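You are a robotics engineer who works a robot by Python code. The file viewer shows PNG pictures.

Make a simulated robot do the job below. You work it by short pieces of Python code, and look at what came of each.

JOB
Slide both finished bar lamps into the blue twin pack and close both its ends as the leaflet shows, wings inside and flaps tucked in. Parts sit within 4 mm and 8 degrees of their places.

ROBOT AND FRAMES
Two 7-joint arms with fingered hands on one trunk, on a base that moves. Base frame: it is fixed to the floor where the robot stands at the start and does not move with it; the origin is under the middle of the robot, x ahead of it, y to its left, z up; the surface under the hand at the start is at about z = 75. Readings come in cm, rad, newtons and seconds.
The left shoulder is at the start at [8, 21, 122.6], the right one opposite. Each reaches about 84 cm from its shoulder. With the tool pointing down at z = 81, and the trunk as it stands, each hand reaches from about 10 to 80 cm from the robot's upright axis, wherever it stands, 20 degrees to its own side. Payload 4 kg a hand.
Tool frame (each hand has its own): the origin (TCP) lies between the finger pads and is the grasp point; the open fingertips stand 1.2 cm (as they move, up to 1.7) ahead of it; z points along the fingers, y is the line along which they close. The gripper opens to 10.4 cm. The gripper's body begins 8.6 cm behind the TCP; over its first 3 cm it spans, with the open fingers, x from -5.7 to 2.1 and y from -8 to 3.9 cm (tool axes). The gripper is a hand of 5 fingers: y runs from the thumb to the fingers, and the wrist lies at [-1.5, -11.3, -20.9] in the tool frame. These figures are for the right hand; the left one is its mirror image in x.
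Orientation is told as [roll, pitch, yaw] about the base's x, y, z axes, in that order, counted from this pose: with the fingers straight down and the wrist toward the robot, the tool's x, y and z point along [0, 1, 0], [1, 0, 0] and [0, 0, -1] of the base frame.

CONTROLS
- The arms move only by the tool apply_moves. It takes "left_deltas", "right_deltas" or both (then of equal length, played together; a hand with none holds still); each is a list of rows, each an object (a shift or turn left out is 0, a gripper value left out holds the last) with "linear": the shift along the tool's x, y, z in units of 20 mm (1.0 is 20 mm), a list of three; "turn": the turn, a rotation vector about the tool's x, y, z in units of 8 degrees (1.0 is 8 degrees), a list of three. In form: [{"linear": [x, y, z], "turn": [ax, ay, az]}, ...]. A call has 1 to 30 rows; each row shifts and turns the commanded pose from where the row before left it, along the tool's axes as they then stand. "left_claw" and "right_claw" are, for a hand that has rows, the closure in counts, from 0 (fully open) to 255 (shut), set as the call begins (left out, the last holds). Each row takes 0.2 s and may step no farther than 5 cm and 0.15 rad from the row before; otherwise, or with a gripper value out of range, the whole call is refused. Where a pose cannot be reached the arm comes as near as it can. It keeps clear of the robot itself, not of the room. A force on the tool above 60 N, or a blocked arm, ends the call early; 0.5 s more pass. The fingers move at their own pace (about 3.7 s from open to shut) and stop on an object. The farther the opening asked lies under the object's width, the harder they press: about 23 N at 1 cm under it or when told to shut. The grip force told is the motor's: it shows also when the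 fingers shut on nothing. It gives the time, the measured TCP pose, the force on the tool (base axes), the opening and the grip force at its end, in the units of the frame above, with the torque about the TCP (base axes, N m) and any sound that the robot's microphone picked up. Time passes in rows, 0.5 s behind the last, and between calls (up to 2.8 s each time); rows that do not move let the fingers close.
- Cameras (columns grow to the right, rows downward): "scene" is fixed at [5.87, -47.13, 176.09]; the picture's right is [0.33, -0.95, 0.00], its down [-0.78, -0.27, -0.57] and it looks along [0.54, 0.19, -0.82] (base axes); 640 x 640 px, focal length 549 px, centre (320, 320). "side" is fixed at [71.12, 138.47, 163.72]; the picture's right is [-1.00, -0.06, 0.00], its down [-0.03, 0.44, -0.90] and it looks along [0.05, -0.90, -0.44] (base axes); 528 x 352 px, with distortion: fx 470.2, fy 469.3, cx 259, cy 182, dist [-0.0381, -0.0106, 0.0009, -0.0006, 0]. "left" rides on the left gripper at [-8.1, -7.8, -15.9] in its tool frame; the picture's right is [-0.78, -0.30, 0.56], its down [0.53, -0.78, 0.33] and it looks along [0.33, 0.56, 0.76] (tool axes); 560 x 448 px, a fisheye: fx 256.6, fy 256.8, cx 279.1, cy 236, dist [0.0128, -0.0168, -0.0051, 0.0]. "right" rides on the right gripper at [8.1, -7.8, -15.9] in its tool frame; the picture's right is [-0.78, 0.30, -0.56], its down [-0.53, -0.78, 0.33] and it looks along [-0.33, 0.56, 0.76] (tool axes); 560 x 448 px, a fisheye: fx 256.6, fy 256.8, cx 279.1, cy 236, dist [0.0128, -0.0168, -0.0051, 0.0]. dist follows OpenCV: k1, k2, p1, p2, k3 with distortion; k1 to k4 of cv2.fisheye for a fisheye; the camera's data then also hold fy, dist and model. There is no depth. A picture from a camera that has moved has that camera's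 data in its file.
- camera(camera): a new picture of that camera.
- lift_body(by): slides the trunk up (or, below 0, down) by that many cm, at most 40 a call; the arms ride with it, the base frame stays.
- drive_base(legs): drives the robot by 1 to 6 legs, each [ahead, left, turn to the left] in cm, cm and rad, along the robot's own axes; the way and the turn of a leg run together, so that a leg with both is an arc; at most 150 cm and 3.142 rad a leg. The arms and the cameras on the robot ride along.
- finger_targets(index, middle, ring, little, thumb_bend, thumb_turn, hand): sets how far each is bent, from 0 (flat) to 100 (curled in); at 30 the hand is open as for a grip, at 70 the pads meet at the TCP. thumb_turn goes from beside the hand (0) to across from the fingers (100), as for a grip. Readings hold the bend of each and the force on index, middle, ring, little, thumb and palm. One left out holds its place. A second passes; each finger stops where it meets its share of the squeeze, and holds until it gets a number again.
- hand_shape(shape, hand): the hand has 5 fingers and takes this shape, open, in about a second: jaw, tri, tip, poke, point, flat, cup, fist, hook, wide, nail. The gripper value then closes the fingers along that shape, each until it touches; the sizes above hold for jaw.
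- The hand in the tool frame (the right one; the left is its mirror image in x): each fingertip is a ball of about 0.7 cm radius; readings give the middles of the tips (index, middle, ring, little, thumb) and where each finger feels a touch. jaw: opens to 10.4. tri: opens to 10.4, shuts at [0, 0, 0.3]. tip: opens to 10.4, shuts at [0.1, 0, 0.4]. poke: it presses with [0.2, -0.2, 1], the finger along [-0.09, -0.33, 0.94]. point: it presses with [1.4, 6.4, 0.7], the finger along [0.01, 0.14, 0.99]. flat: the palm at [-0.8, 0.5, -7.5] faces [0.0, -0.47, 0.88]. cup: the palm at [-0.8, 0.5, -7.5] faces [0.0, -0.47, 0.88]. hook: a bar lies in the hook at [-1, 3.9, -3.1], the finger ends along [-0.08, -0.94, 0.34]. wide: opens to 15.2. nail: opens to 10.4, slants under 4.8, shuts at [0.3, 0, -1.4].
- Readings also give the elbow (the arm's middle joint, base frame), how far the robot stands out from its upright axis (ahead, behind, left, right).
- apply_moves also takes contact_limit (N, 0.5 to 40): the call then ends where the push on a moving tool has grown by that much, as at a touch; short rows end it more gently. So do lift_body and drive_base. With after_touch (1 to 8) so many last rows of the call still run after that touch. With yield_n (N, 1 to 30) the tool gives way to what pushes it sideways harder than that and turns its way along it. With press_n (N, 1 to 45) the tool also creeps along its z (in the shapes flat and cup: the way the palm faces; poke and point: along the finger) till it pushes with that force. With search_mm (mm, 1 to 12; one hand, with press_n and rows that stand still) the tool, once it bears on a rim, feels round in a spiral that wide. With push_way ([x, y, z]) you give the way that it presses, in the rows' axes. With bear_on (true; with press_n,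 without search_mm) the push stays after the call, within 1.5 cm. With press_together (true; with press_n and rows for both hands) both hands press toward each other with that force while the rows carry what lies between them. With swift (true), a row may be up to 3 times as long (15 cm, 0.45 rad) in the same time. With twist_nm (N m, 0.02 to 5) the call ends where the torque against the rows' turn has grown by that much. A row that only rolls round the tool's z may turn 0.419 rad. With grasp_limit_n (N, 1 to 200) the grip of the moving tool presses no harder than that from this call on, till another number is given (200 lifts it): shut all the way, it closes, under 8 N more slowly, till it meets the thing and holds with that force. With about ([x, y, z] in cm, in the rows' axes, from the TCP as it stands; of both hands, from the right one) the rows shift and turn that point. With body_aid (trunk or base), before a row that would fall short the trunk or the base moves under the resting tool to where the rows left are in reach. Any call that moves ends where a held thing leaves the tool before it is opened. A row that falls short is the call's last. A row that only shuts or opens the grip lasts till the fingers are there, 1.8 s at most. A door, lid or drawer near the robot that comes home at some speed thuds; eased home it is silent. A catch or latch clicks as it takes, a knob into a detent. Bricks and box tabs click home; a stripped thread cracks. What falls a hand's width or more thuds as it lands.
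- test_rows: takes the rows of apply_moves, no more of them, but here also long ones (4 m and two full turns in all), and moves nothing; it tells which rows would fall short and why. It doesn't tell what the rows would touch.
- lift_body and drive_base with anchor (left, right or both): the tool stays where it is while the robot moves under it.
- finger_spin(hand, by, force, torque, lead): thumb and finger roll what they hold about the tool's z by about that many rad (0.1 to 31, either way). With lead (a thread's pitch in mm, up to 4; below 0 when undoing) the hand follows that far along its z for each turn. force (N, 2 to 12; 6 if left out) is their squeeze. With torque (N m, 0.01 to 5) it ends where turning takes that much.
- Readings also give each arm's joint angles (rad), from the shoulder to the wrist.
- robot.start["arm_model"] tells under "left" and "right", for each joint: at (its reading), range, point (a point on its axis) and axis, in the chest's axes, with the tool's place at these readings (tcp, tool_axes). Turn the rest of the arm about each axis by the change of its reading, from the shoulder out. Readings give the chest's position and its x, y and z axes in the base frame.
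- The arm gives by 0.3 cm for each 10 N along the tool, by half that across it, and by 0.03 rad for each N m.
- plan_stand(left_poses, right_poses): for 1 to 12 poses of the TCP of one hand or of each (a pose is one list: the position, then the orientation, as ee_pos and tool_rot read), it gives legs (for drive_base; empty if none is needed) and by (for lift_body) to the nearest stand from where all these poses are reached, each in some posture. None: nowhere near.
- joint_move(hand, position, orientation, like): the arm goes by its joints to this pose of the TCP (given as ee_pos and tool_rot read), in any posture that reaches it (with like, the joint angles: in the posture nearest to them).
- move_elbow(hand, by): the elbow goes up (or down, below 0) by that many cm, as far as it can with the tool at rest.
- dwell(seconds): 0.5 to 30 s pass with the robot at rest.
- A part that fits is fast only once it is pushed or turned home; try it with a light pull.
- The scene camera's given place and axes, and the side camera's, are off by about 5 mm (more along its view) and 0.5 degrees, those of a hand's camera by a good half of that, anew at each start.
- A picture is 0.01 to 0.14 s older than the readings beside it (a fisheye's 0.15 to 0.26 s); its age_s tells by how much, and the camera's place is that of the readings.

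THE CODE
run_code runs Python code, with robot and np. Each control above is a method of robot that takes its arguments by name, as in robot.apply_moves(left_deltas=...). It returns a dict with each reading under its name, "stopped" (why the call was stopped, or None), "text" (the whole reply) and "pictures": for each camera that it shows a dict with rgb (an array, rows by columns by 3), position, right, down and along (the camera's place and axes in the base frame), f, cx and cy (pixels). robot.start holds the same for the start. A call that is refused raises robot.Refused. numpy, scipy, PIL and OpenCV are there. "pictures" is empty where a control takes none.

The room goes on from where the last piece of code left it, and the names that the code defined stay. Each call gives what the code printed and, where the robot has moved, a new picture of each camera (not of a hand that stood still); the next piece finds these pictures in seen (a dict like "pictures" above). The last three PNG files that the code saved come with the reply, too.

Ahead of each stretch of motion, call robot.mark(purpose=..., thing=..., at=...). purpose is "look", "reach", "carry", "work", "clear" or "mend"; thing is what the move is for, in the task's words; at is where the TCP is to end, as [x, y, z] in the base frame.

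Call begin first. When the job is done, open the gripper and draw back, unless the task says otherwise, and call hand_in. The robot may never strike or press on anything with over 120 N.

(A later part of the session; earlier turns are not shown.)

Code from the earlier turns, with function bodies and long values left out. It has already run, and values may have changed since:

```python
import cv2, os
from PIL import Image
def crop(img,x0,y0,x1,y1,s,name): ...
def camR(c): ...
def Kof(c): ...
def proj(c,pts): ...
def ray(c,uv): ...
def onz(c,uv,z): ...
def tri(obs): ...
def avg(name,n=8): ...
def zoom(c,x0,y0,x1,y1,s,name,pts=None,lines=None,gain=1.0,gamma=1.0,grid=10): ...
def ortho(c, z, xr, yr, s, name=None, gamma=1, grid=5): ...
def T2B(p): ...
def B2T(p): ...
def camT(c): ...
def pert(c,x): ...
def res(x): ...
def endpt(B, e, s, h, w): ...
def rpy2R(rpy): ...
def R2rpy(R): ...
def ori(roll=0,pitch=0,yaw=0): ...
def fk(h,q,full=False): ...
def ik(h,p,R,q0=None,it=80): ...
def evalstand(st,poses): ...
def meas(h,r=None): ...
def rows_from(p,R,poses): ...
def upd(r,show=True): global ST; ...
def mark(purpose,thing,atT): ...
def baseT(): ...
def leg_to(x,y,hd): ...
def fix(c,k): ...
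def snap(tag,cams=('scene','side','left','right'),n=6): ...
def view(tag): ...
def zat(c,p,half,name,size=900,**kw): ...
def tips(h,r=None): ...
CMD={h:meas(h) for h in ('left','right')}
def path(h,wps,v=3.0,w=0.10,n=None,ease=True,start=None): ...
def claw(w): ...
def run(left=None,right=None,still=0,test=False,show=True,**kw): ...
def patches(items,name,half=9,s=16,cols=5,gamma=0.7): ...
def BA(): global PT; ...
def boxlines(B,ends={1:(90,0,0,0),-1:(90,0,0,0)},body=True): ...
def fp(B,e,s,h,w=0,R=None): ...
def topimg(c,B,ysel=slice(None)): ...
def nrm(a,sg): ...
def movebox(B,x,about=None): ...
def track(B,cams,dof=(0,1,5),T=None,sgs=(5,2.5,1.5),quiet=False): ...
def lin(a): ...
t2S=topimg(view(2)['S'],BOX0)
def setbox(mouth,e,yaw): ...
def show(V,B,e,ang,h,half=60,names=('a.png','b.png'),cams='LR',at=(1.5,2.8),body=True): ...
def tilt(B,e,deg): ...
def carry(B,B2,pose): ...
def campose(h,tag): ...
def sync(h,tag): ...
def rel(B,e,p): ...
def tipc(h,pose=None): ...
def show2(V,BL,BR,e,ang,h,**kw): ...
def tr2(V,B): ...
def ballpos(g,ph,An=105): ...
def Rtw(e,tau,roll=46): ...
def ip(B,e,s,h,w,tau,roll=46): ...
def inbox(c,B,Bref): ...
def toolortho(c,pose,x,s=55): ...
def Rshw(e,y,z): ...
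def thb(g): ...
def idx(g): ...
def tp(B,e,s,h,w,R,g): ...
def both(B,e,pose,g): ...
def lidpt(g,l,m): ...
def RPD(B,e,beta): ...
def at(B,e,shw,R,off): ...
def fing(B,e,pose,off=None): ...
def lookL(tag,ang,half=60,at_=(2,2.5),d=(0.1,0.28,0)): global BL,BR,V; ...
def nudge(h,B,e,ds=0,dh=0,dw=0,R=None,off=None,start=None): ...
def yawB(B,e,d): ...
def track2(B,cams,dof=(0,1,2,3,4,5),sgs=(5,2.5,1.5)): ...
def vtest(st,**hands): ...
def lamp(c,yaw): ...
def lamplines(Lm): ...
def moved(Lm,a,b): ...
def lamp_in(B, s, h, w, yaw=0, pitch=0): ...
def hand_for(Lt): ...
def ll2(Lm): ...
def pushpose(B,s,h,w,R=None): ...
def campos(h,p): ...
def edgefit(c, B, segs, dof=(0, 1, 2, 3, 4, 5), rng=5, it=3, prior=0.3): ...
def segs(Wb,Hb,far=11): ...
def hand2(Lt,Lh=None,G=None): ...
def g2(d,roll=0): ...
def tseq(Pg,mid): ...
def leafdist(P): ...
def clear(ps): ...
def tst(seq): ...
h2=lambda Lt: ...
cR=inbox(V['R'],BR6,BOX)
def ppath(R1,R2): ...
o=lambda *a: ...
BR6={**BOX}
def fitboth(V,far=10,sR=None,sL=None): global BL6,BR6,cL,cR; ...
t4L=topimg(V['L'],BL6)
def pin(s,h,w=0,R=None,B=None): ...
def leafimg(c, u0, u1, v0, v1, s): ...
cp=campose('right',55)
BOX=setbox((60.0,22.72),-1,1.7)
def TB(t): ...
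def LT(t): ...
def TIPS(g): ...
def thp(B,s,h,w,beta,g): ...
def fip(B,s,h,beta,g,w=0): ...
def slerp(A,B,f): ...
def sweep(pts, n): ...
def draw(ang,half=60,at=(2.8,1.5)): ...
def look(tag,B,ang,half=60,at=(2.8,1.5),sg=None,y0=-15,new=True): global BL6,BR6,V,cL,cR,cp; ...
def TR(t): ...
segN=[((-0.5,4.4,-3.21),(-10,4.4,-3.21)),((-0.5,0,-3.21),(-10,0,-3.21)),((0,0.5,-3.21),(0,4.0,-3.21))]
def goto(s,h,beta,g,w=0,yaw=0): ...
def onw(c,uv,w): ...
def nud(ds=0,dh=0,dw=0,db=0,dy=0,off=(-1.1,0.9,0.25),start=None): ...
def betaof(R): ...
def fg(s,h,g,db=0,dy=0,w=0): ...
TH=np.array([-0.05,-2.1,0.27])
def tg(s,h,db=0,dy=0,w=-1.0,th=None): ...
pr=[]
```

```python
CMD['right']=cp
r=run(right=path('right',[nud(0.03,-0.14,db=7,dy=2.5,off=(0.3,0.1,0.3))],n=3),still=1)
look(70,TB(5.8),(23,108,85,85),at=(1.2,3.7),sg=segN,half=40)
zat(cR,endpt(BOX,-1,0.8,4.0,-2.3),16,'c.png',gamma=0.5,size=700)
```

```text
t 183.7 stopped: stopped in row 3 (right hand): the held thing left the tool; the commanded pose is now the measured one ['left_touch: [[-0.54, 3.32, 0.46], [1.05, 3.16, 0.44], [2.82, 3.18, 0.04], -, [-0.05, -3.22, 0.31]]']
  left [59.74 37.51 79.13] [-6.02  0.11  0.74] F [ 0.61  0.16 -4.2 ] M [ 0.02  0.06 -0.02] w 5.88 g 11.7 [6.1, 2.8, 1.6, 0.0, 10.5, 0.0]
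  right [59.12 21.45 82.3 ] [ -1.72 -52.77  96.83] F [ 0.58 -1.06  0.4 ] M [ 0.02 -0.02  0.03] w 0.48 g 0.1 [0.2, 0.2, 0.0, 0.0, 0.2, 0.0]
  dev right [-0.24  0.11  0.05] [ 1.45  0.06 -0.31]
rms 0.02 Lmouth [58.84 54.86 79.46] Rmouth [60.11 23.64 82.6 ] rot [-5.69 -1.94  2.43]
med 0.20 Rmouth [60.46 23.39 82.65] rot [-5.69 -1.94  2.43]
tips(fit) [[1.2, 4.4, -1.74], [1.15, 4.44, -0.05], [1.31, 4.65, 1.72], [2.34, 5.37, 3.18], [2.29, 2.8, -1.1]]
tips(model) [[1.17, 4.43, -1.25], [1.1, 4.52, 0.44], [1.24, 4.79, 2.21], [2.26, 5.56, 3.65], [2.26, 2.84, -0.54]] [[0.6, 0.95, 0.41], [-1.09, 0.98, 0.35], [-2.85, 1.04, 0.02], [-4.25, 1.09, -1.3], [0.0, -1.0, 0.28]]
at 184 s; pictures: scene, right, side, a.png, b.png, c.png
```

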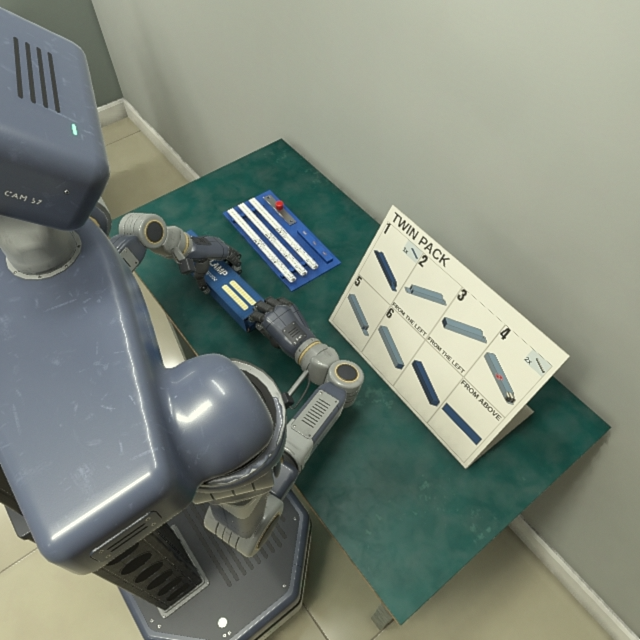

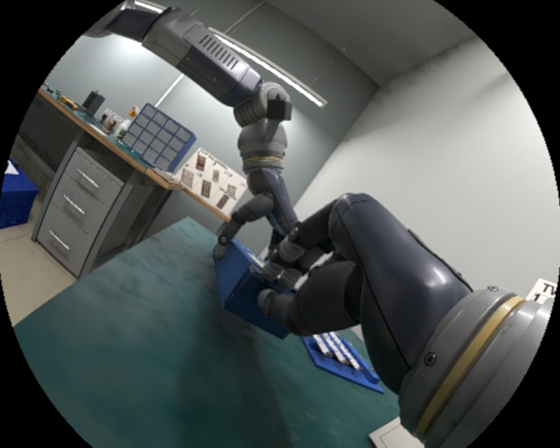

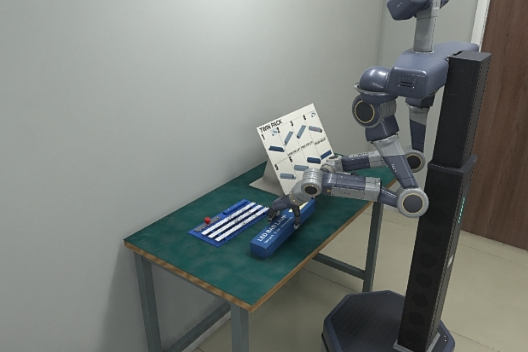

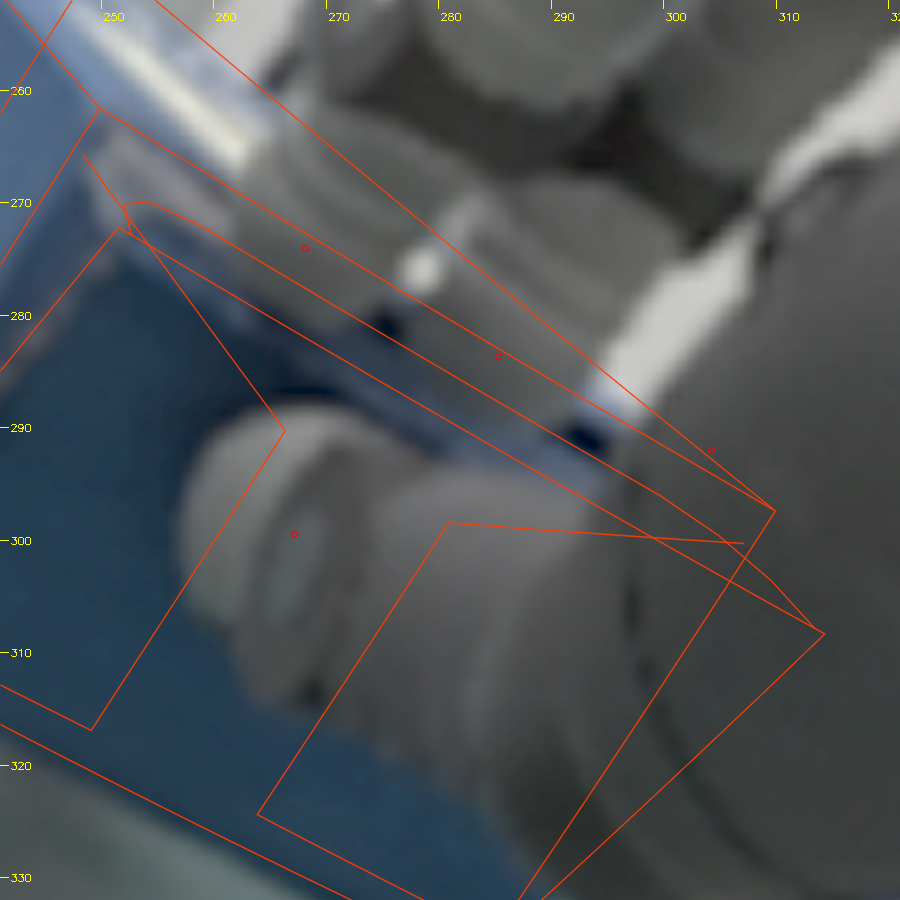

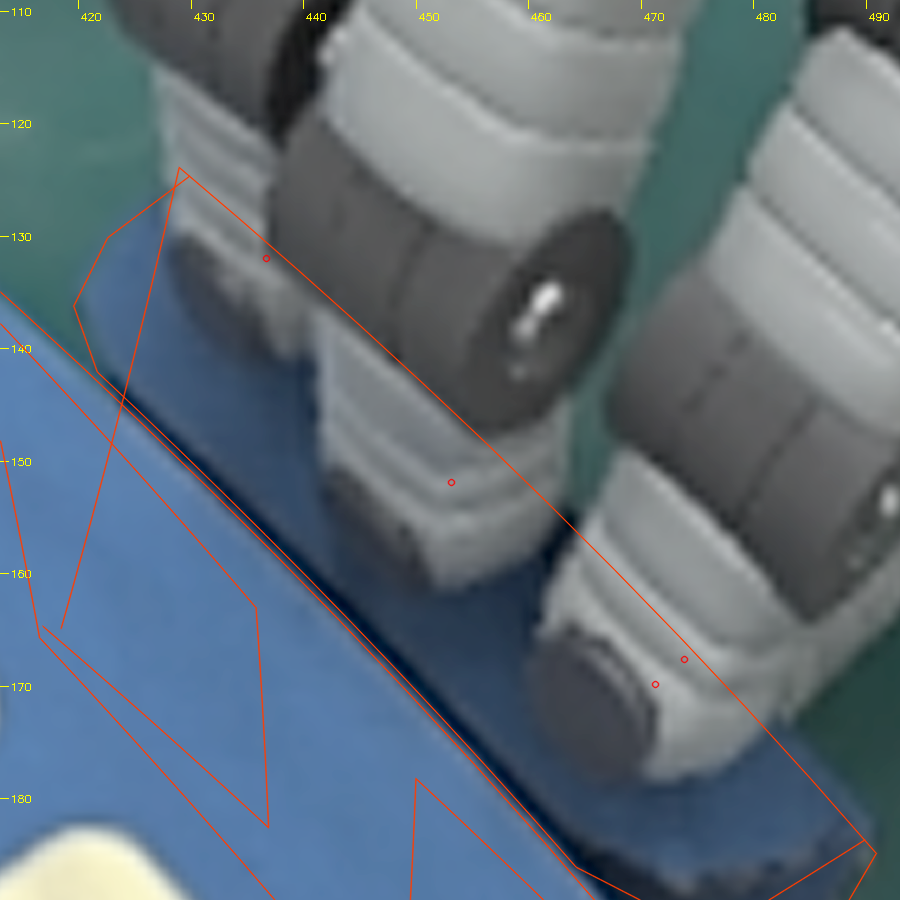

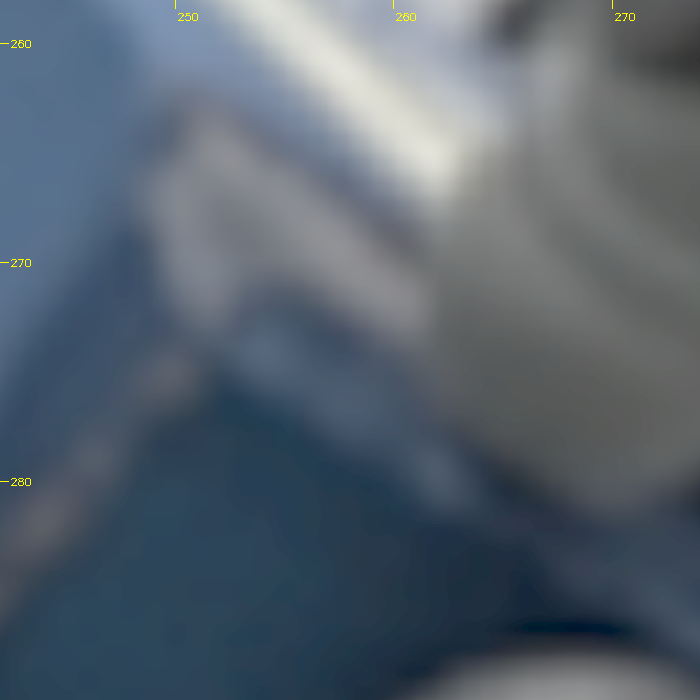

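```python
CMD['right']=cp
A=nud(-0.38,0.2,db=-4,dy=-1.5); B_=nud(-0.55,0.85,db=-6,dy=-2.5)
for a in (A,B_): print(rel(BR6,-1,a[0]+a[1]@[0.6,0.95,0.41]),rel(BR6,-1,a[0]+a[1]@[0,-1,0.28]))
r=run(right=path('right',[A],n=3)+[A]+path('right',[B_],start=A,n=3),still=1)
look(71,TB(5.9),(12,90,88,88),at=(1.0,3.7),sg=segN,half=42)
```

```text
[ 0.77  4.6  -1.74] [ 1.77  2.93 -1.12]
[ 0.57  5.26 -1.73] [ 1.52  3.55 -1.13]
t 185.8 stopped: None ['left_touch: [[-0.56, 3.3, 0.47], [1.13, 3.17, 0.44], [2.82, 3.26, 0.12], -, [0.0, -3.12, 0.3]]', 'right_touch: [-, -, -, -, [-0.07, -0.74, 0.79]]']
  left [59.75 37.51 79.19] [-6.19  0.11  0.74] F [ 0.33  0.22 -2.6 ] M [-0.04 -0.01  0.01] w 5.93 g 12.0 [6.2, 3.0, 1.5, 0.1, 10.6, 0.0]
  right [59.18 22.28 83.1 ] [ -3.09 -58.79  95.8 ] F [ 0.17 -0.25 -0.4 ] M [ 0.03 -0.01 -0.01] w 0.84 g 0.0 [0.1, 0.0, 0.0, 0.1, 0.5, 0.1]
  dev right [-0.2   0.25  0.18] [-0.01 -0.    0.25]
rms 0.02 Lmouth [58.89 54.89 79.37] Rmouth [60.09 23.7  82.77] rot [-6.17 -1.79  2.29]
med 0.19 Rmouth [60.45 23.45 83.01] rot [-6.17 -1.79  2.29]
tips(fit) [[0.47, 4.88, -1.68], [0.49, 4.93, 0.01], [0.69, 5.17, 1.61], [1.77, 5.86, 3.09], [1.56, 3.0, -1.05]]
tips(model) [[0.43, 5.23, -1.22], [0.43, 5.33, 0.47], [0.62, 5.61, 2.07], [1.68, 6.35, 3.53], [1.52, 3.37, -0.52]] [[0.6, 0.95, 0.41], [-1.09, 0.98, 0.35], [-2.69, 1.1, 0.05], [-4.15, 1.26, -1.24], [-0.02, -1.22, 0.21]]
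at 186 s; pictures: scene, right, side, a.png, b.png
```

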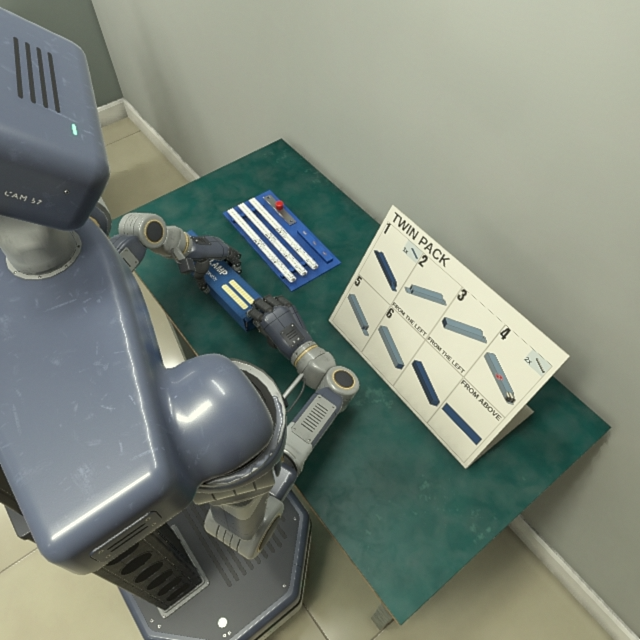

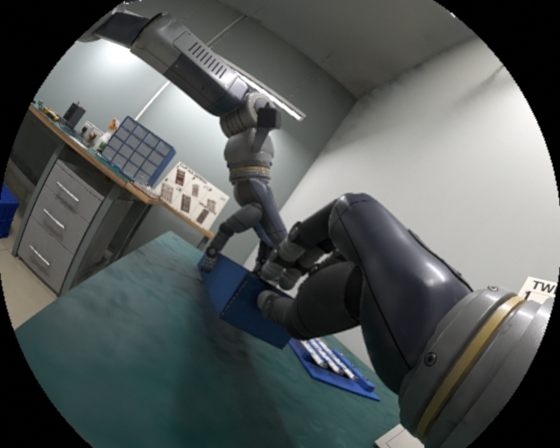

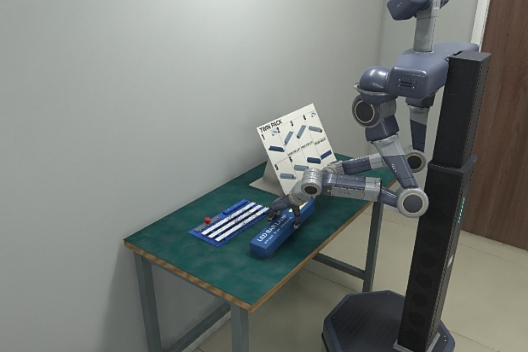

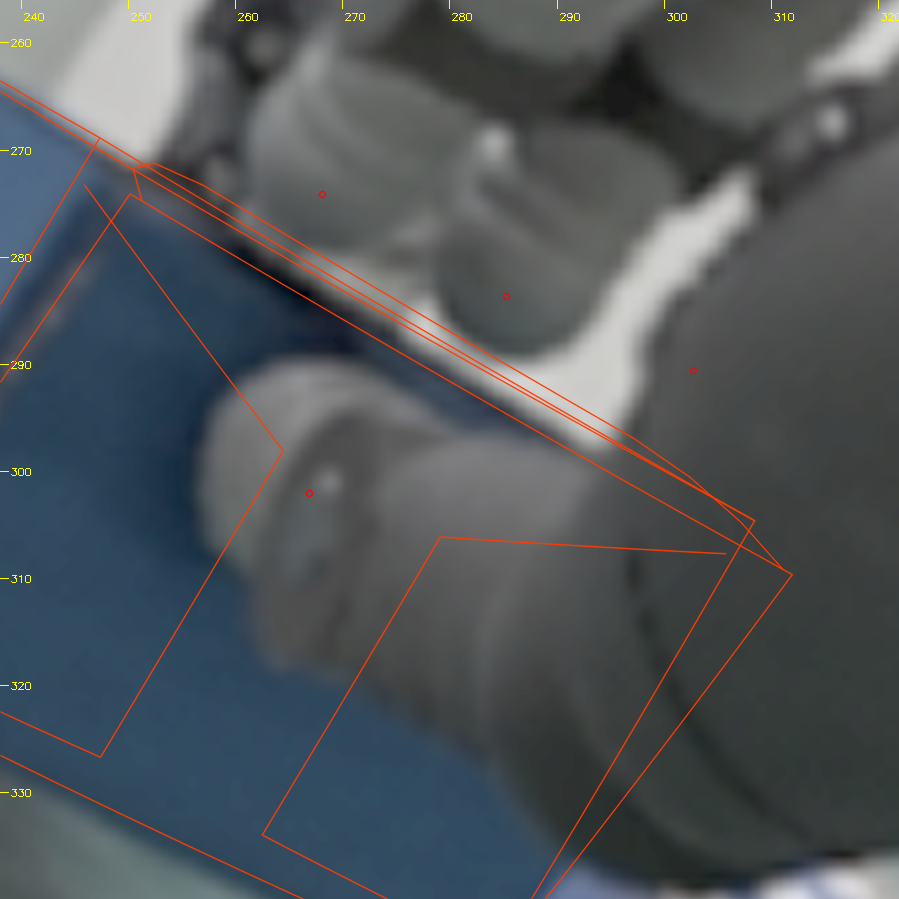

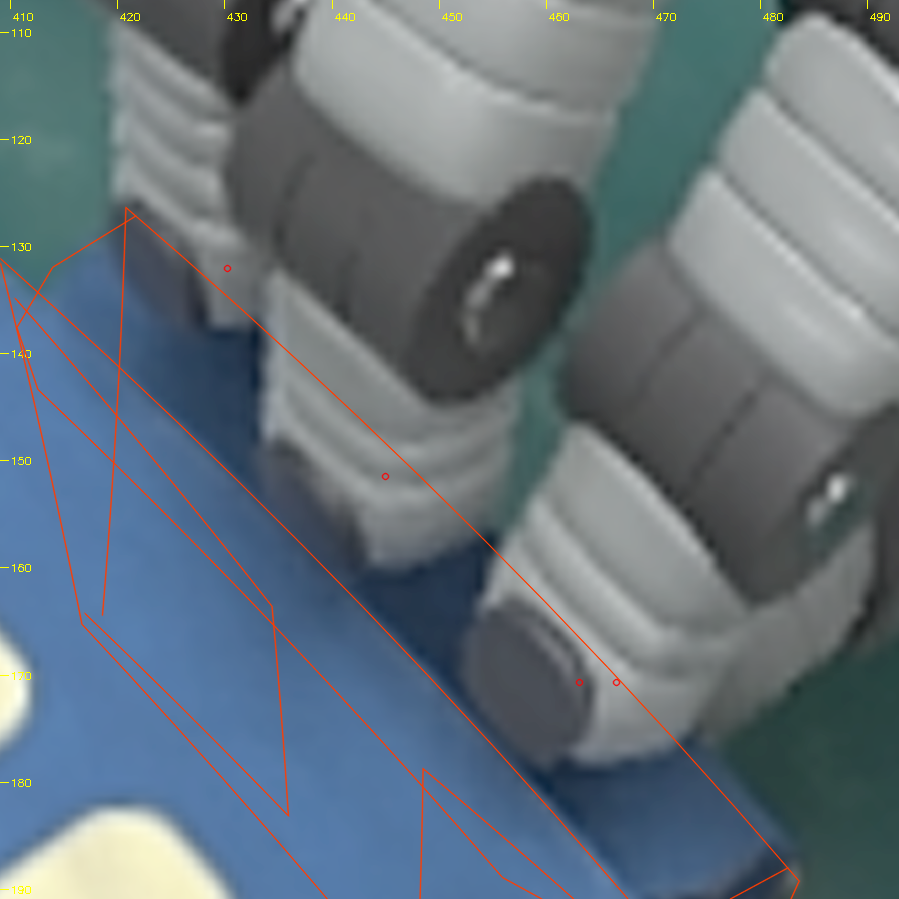

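```python
CMD['right']=cp
A=nud(-0.3,0.25,0.2); B_=nud(-0.95,0.3,0.25,dy=-1)
r=run(right=path('right',[A,B_],n=5),still=2)
print(r['text'].split('\n')[:3])
look(72,TB(6.1),(0,90,90,90),at=(0.5,3.2),sg=segN,half=45)
```

```text
t 187.6 stopped: None ['left_touch: [[-0.65, 3.29, 0.45], [1.07, 3.24, 0.35], [2.72, 3.19, 0.12], -, [0.02, -3.06, 0.37]]', 'right_touch: [-, -, -, -, [0.21, -1.22, 1.09]]']
  left [59.74 37.45 79.03] [-6.07  0.06  0.91] F [ 1.09  2.52 -2.3 ] M [-0.01 -0.01  0.04] w 5.9 g 12.3 [6.7, 2.9, 1.7, 0.0, 10.5, 0.0]
  right [59.43 23.03 83.3 ] [ -3.21 -58.79  94.71] F [ 0.1  -1.97  0.  ] M [-0.06  0.01  0.01] w 0.48 g 0.2 [0.0, 0.1, 0.0, 0.1, 3.0, 0.0]
  dev right [-0.2  -0.13  0.19] [-0.05  0.01 -0.22]
['t: 187.6', 'left_ee_pos: [70.49, -1.62, 79.03]', 'left_tool_rot: [-0.106, 0.001, -0.567]']
rms 0.03 Lmouth [59.05 54.93 79.3 ] Rmouth [60.32 23.74 82.74] rot [-6.25 -1.78  2.42]
med 0.19 Rmouth [60.51 23.49 82.92] rot [-6.25 -1.78  2.42]
tips(fit) [[-0.35, 5.23, -1.43], [-0.29, 5.28, 0.26], [-0.04, 5.51, 1.85], [1.08, 6.2, 3.3], [0.63, 3.44, -0.88]]
tips(model) [[-0.43, 5.38, -0.93], [-0.38, 5.49, 0.76], [-0.16, 5.77, 2.35], [0.95, 6.51, 3.78], [0.55, 3.62, -0.31]] [[0.6, 0.95, 0.41], [-1.09, 0.98, 0.35], [-2.69, 1.1, 0.05], [-4.15, 1.26, -1.24], [0.03, -1.08, 0.28]]
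at 188 s; pictures: scene, right, side, a.png, b.png
```

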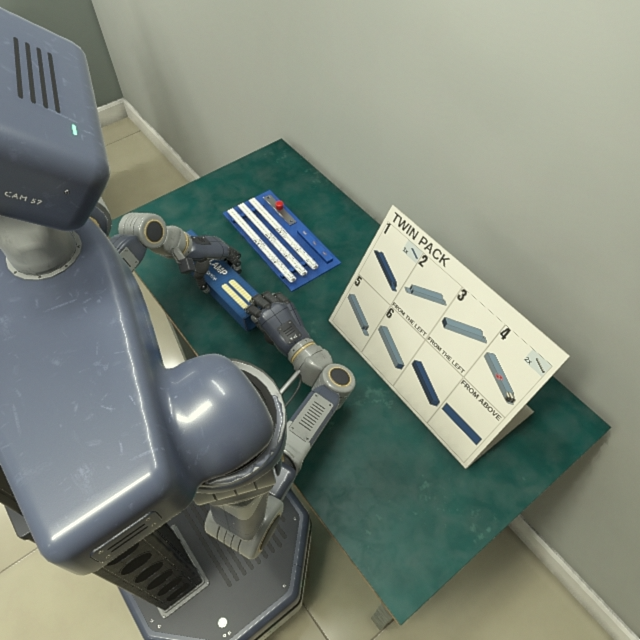

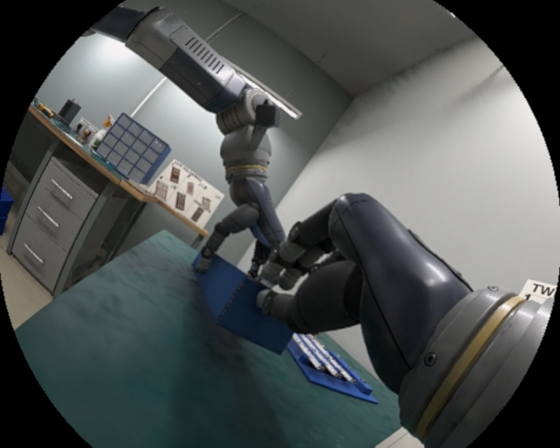

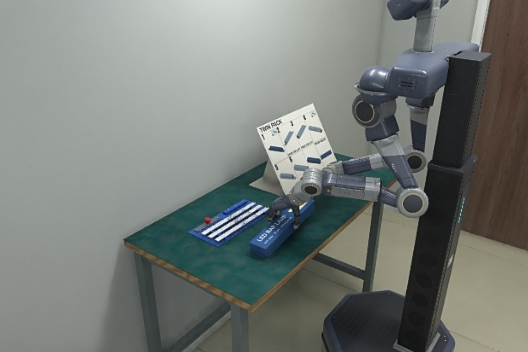

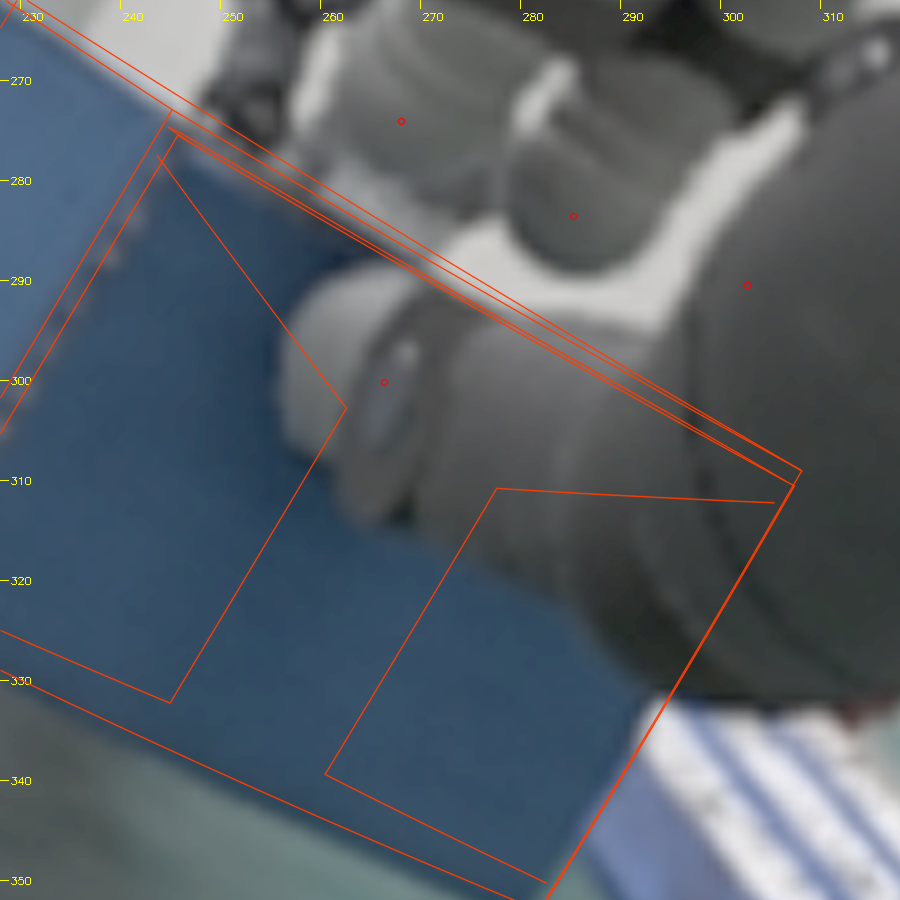

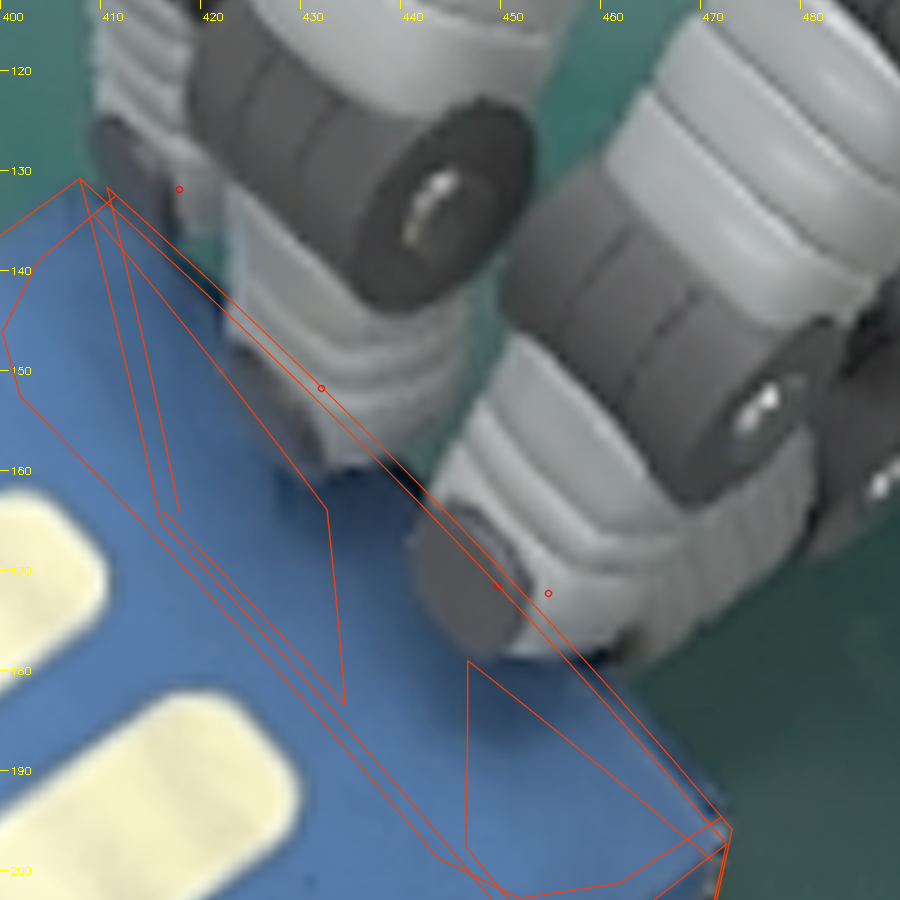

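```python
r=run(right=path('right',[nud(-0.3,0.0,0.0)],n=2),still=2)
print([l for l in r['text'].split('\n') if not l.startswith(('left_','right_'))])
look(73,TB(6.1),(0,90,90,90),at=(0.5,3.2),sg=segN,half=45)
```

```text
t 188.4 stopped: None ['left_touch: [[-0.66, 3.26, 0.42], [1.11, 3.31, 0.32], [2.8, 3.17, 0.13], -, [-0.04, -3.18, 0.29]]', 'right_touch: [-, -, -, -, [0.29, -1.29, 1.29]]']
  left [59.89 37.77 79.07] [-5.96  0.06  0.97] F [ 1.3   4.93 -2.9 ] M [ 0.01 -0.02  0.08] w 5.9 g 12.2 [6.9, 3.2, 1.8, 0.0, 10.4, 0.0]
  right [59.27 23.15 83.14] [ -3.09 -58.79  94.59] F [-0.61 -4.71 -1.1 ] M [-0.09  0.01  0.  ] w 0.68 g 0.0 [0.0, 0.0, 0.1, 0.1, 5.2, 0.0]
  dev right [-0.34 -0.3   0.07] [-0.06  0.07 -0.23]
['t: 188.4', "right joints allow a turn about the tool's z of: [1.92, -1.571]", 'trunk travel left (down, up): [-60.1, 23.9]', 'robot x, y, heading: [27.47, -10.05, -0.582]', 'stands out: [38.4, 27.0, 39.4, 29.3]', 'chest position: [27.58, -9.68, 122.49]', 'chest axes: [[0.8342, -0.5515, -0.0012], [0.5515, 0.8342, -0.0007], [0.0014, 0.0, 1.0]]']
rms 0.04 Lmouth [58.73 54.97 79.35] Rmouth [60.17 23.78 82.71] rot [-6.1  -1.59  2.72]
med 0.21 Rmouth [60.56 23.53 82.85] rot [-6.1  -1.59  2.72]
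tips(fit) [[-0.33, 5.23, -1.51], [-0.26, 5.29, 0.18], [-0.01, 5.52, 1.77], [1.11, 6.22, 3.21], [0.66, 3.45, -0.95]]
tips(model) [[-0.44, 5.32, -0.96], [-0.4, 5.42, 0.73], [-0.18, 5.71, 2.32], [0.92, 6.44, 3.76], [0.54, 3.56, -0.33]] [[0.6, 0.95, 0.41], [-1.09, 0.98, 0.35], [-2.69, 1.1, 0.05], [-4.15, 1.26, -1.24], [0.03, -1.08, 0.28]]
at 188 s; pictures: scene, side, a.png, b.png
```

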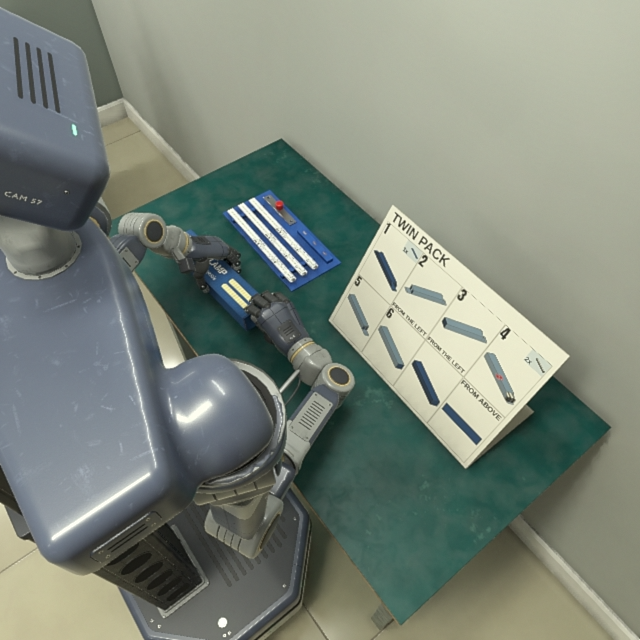

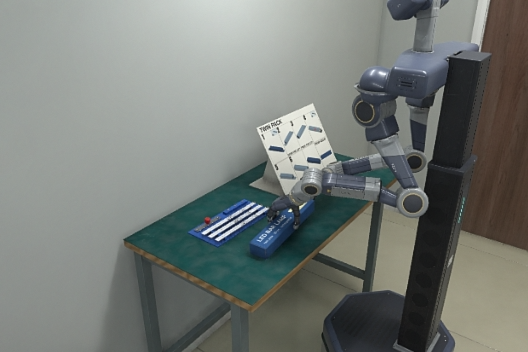

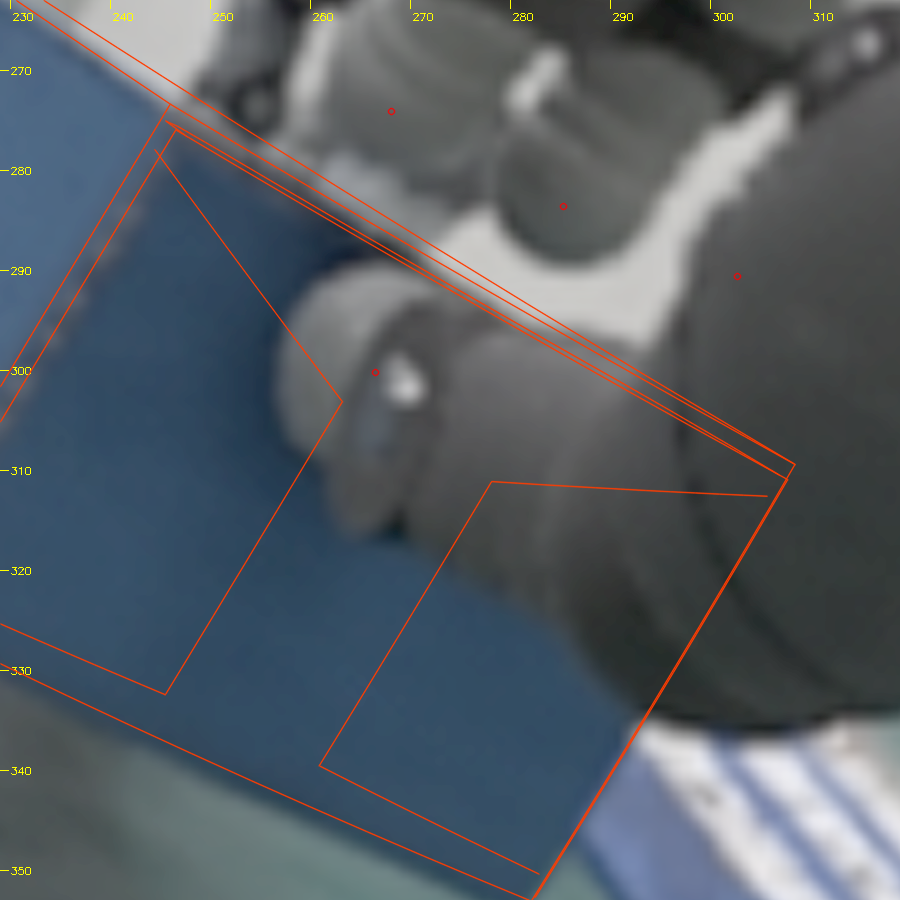

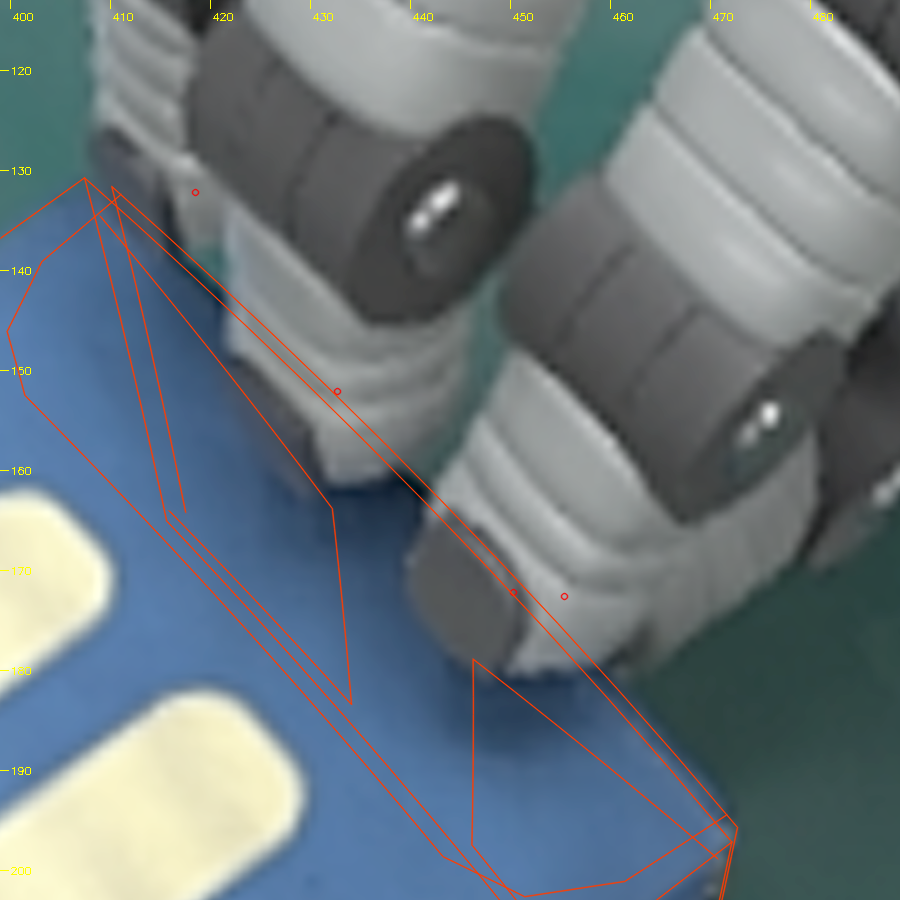

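```python
CMD['right']=cp
A=nud(2.5,0.4); B_=(endpt(BOX,-1,12,13,0),RPD(BOX,-1,58))
pr=path('right',[(A[0],A[1],1.0),B_],v=1.6,w=0.08)
n=len(pr); ts=[6-6.3*(0.5-0.5*np.cos(np.pi*np.clip((k-2)/(n-3),0,1))) for k in range(n)]
pl=[LT(t) for t in ts]
mark('clear','flap',B_[0])
r=run(left=pl,right=pr,right_claw=claw(8),still=2)
V=snap(74); cp=campose('right',74)
BL6=track2(movebox(BOX,np.r_[0.1,0.3,-0.05,0,0,0]),[(V['L'],-15,-4,t4L)]); cL=inbox(V['L'],BL6,BOX)
zat(V['R'],endpt(BOX,-1,0,2.2,0),38,'a.png',gamma=0.6)
zat(cL,endpt(BOX,-1,0,3.5,0),50,'b.png',gamma=0.7)
zat(V['D'],endpt(BOX,1,-3,2,0),25,'c.png',gamma=0.7,size=600)
```

```text
t 191.3 stopped: None ['left_touch: [[-0.56, 3.22, 0.4], [1.08, 3.22, 0.42], [2.74, 3.23, 0.13], -, [0.01, -3.25, 0.32]]']
  left [59.69 37.22 77.24] [0.4  0.06 0.68] F [-0.66  0.28 -2.1 ] M [-0.01 -0.02  0.02] w 5.91 g 11.6 [6.4, 2.8, 1.5, 0.0, 10.7, 0.0]
  right [60.11 10.97 88.24] [  0.06 -32.14  91.9 ] F [-0.53  0.25  0.8 ] M [-0.02 -0.   -0.02] w 7.9 g 0.0 [0.1, 0.0, 0.1, 0.0, 0.0, 0.0]
  dev left [-0.    0.01  0.11] [ 0.31 -0.26  0.15]
  dev right [-0.25  0.24  0.22] [0.14 0.05 0.23]
rms 0.01 Lmouth [58.92 54.37 79.33] Rmouth [60.15 23.   79.33] rot [ 0.03 -1.76  2.24]
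at 191 s; pictures: scene, right, left, side, a.png, b.png, c.png
```

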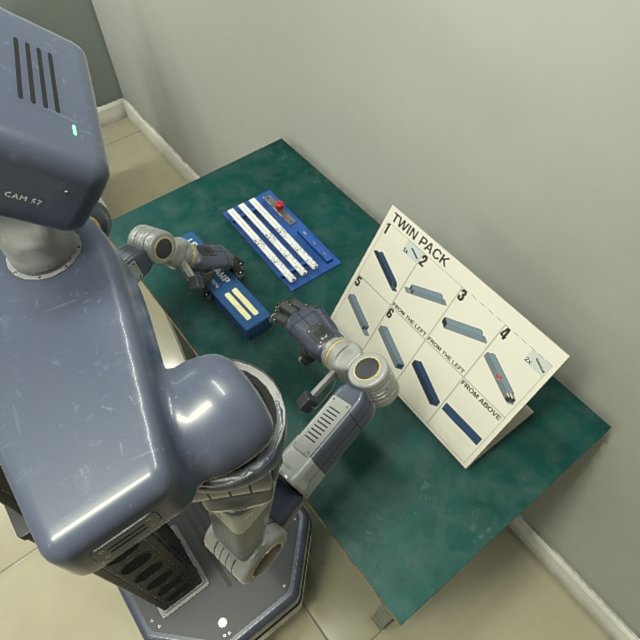

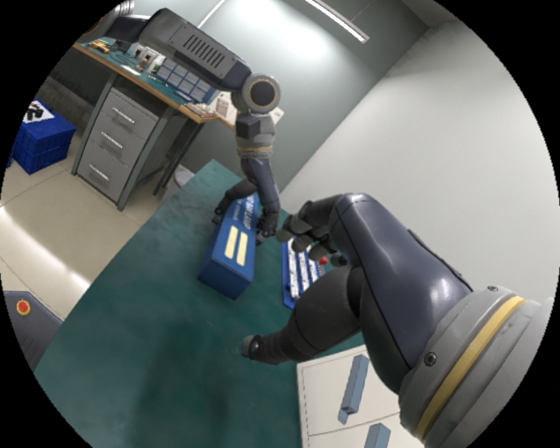

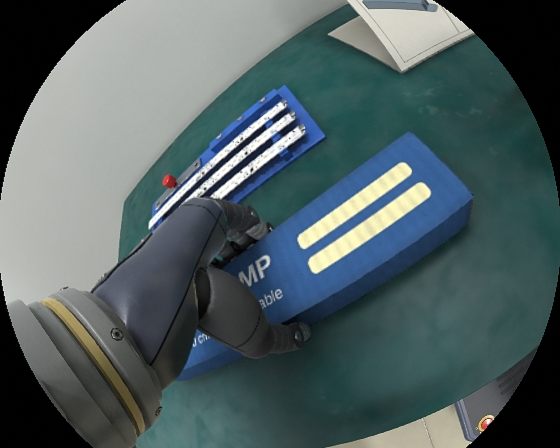

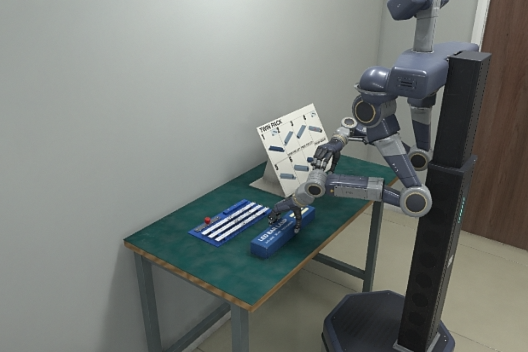

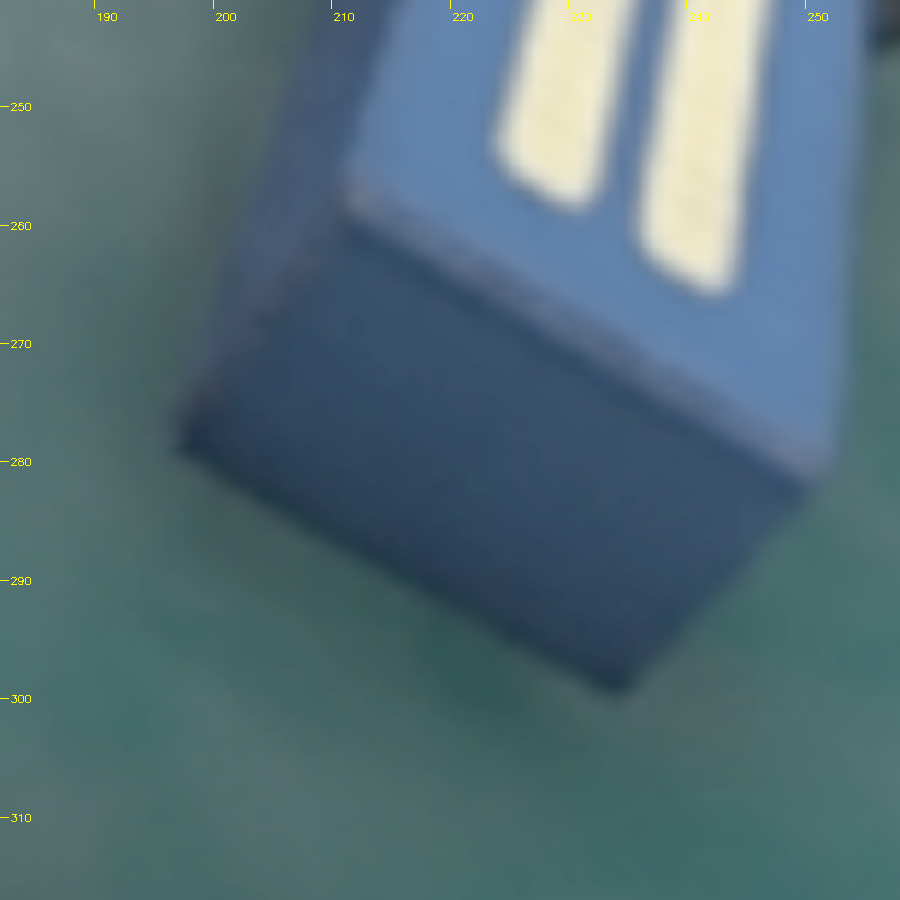

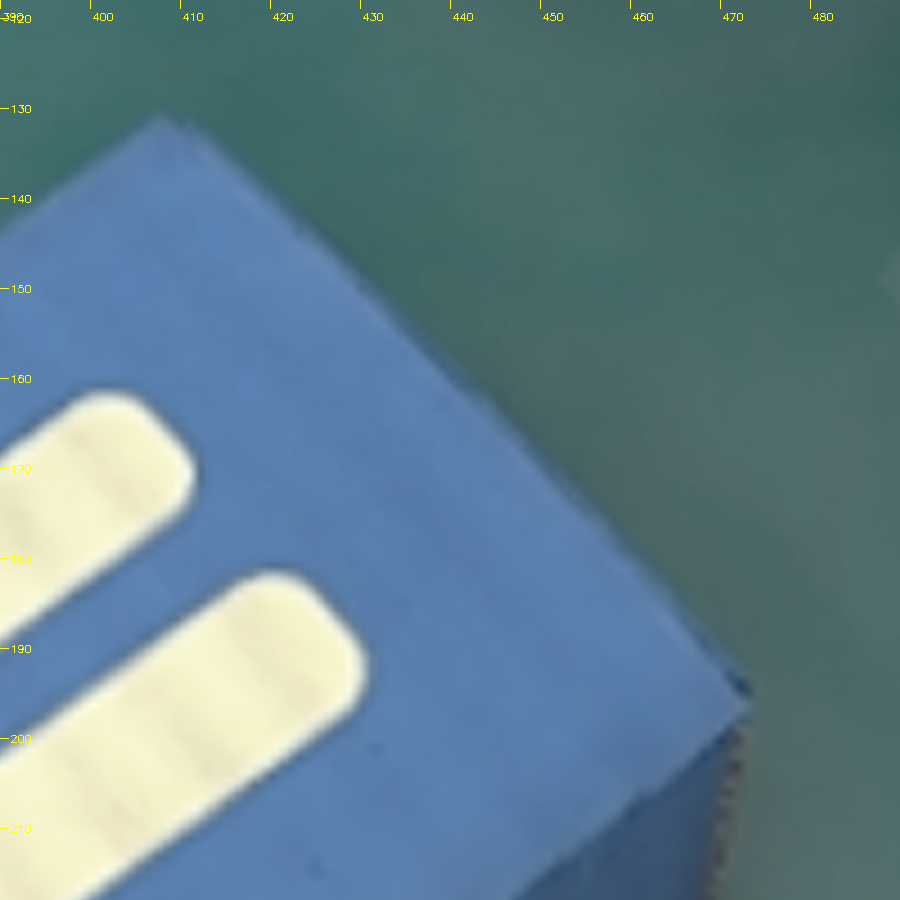

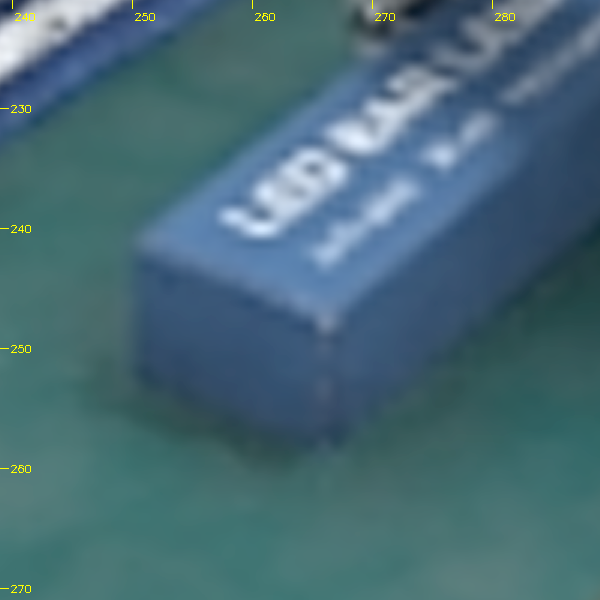

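```python
CMD['left']=campose('left',74); p0=(CMD['left'][0]+[0,0,-0.1],CMD['left'][1])
E=(np.array([58.5,65,90.0]),ori(-8,0,0))
pl=[p0]*5+path('left',[(p0[0]+[0,0.8,5.0],None,1.8),(p0[0]+[-0.3,9,9.5],None),E],start=p0,v=3.2)
mark('clear','twin pack',E[0])
r=run(left=pl,left_claw=claw(9.5),still=1)
V=snap(75)
BS=track2(BOX,[(V['S'],-15,0,t2S)],dof=(0,1,5))
zat(V['L'],endpt(BS,1,0,2.5,0),40,'a.png',gamma=0.7)
zat(V['R'],endpt(BS,-1,-3,2.2,0),55,'b.png',gamma=0.6)
# compare the surroundings with the start
s0=robot.start['pictures']['scene']['rgb'].astype(np.uint8); s1=np.clip(V['S']['rgb'],0,255).astype(np.uint8)
Image.fromarray(cv2.resize(np.hstack([s0[120:540,150:620],s1[120:540,150:620]]),None,fx=1.7,fy=1.7,interpolation=cv2.INTER_CUBIC)).save('c.png')
```

```text
t 196.5 stopped: None []
  left [58.48 65.15 89.93] [-8.08  0.29 -0.  ] F [ 0.14  0.69 -0.4 ] M [-0.   -0.04  0.  ] w 9.62 g 0.0 [0.0, 0.0, 0.0, 0.1, 0.0, 0.1]
  right [60.11 11.01 88.24] [  0.06 -32.09  91.96] F [ 0.08 -0.31  0.3 ] M [0.02 0.01 0.  ] w 7.9 g 0.0 [0.1, 0.1, 0.0, 0.0, 0.0, 0.0]
  dev left [-0.02  0.15 -0.07] [-0.08  0.29 -0.  ]
rms 0.12 Lmouth [59.18 54.38 79.42] Rmouth [60.21 23.   79.42] rot [0.   0.   1.89]
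at 196 s; pictures: scene, left, side, a.png, b.png, c.png
```

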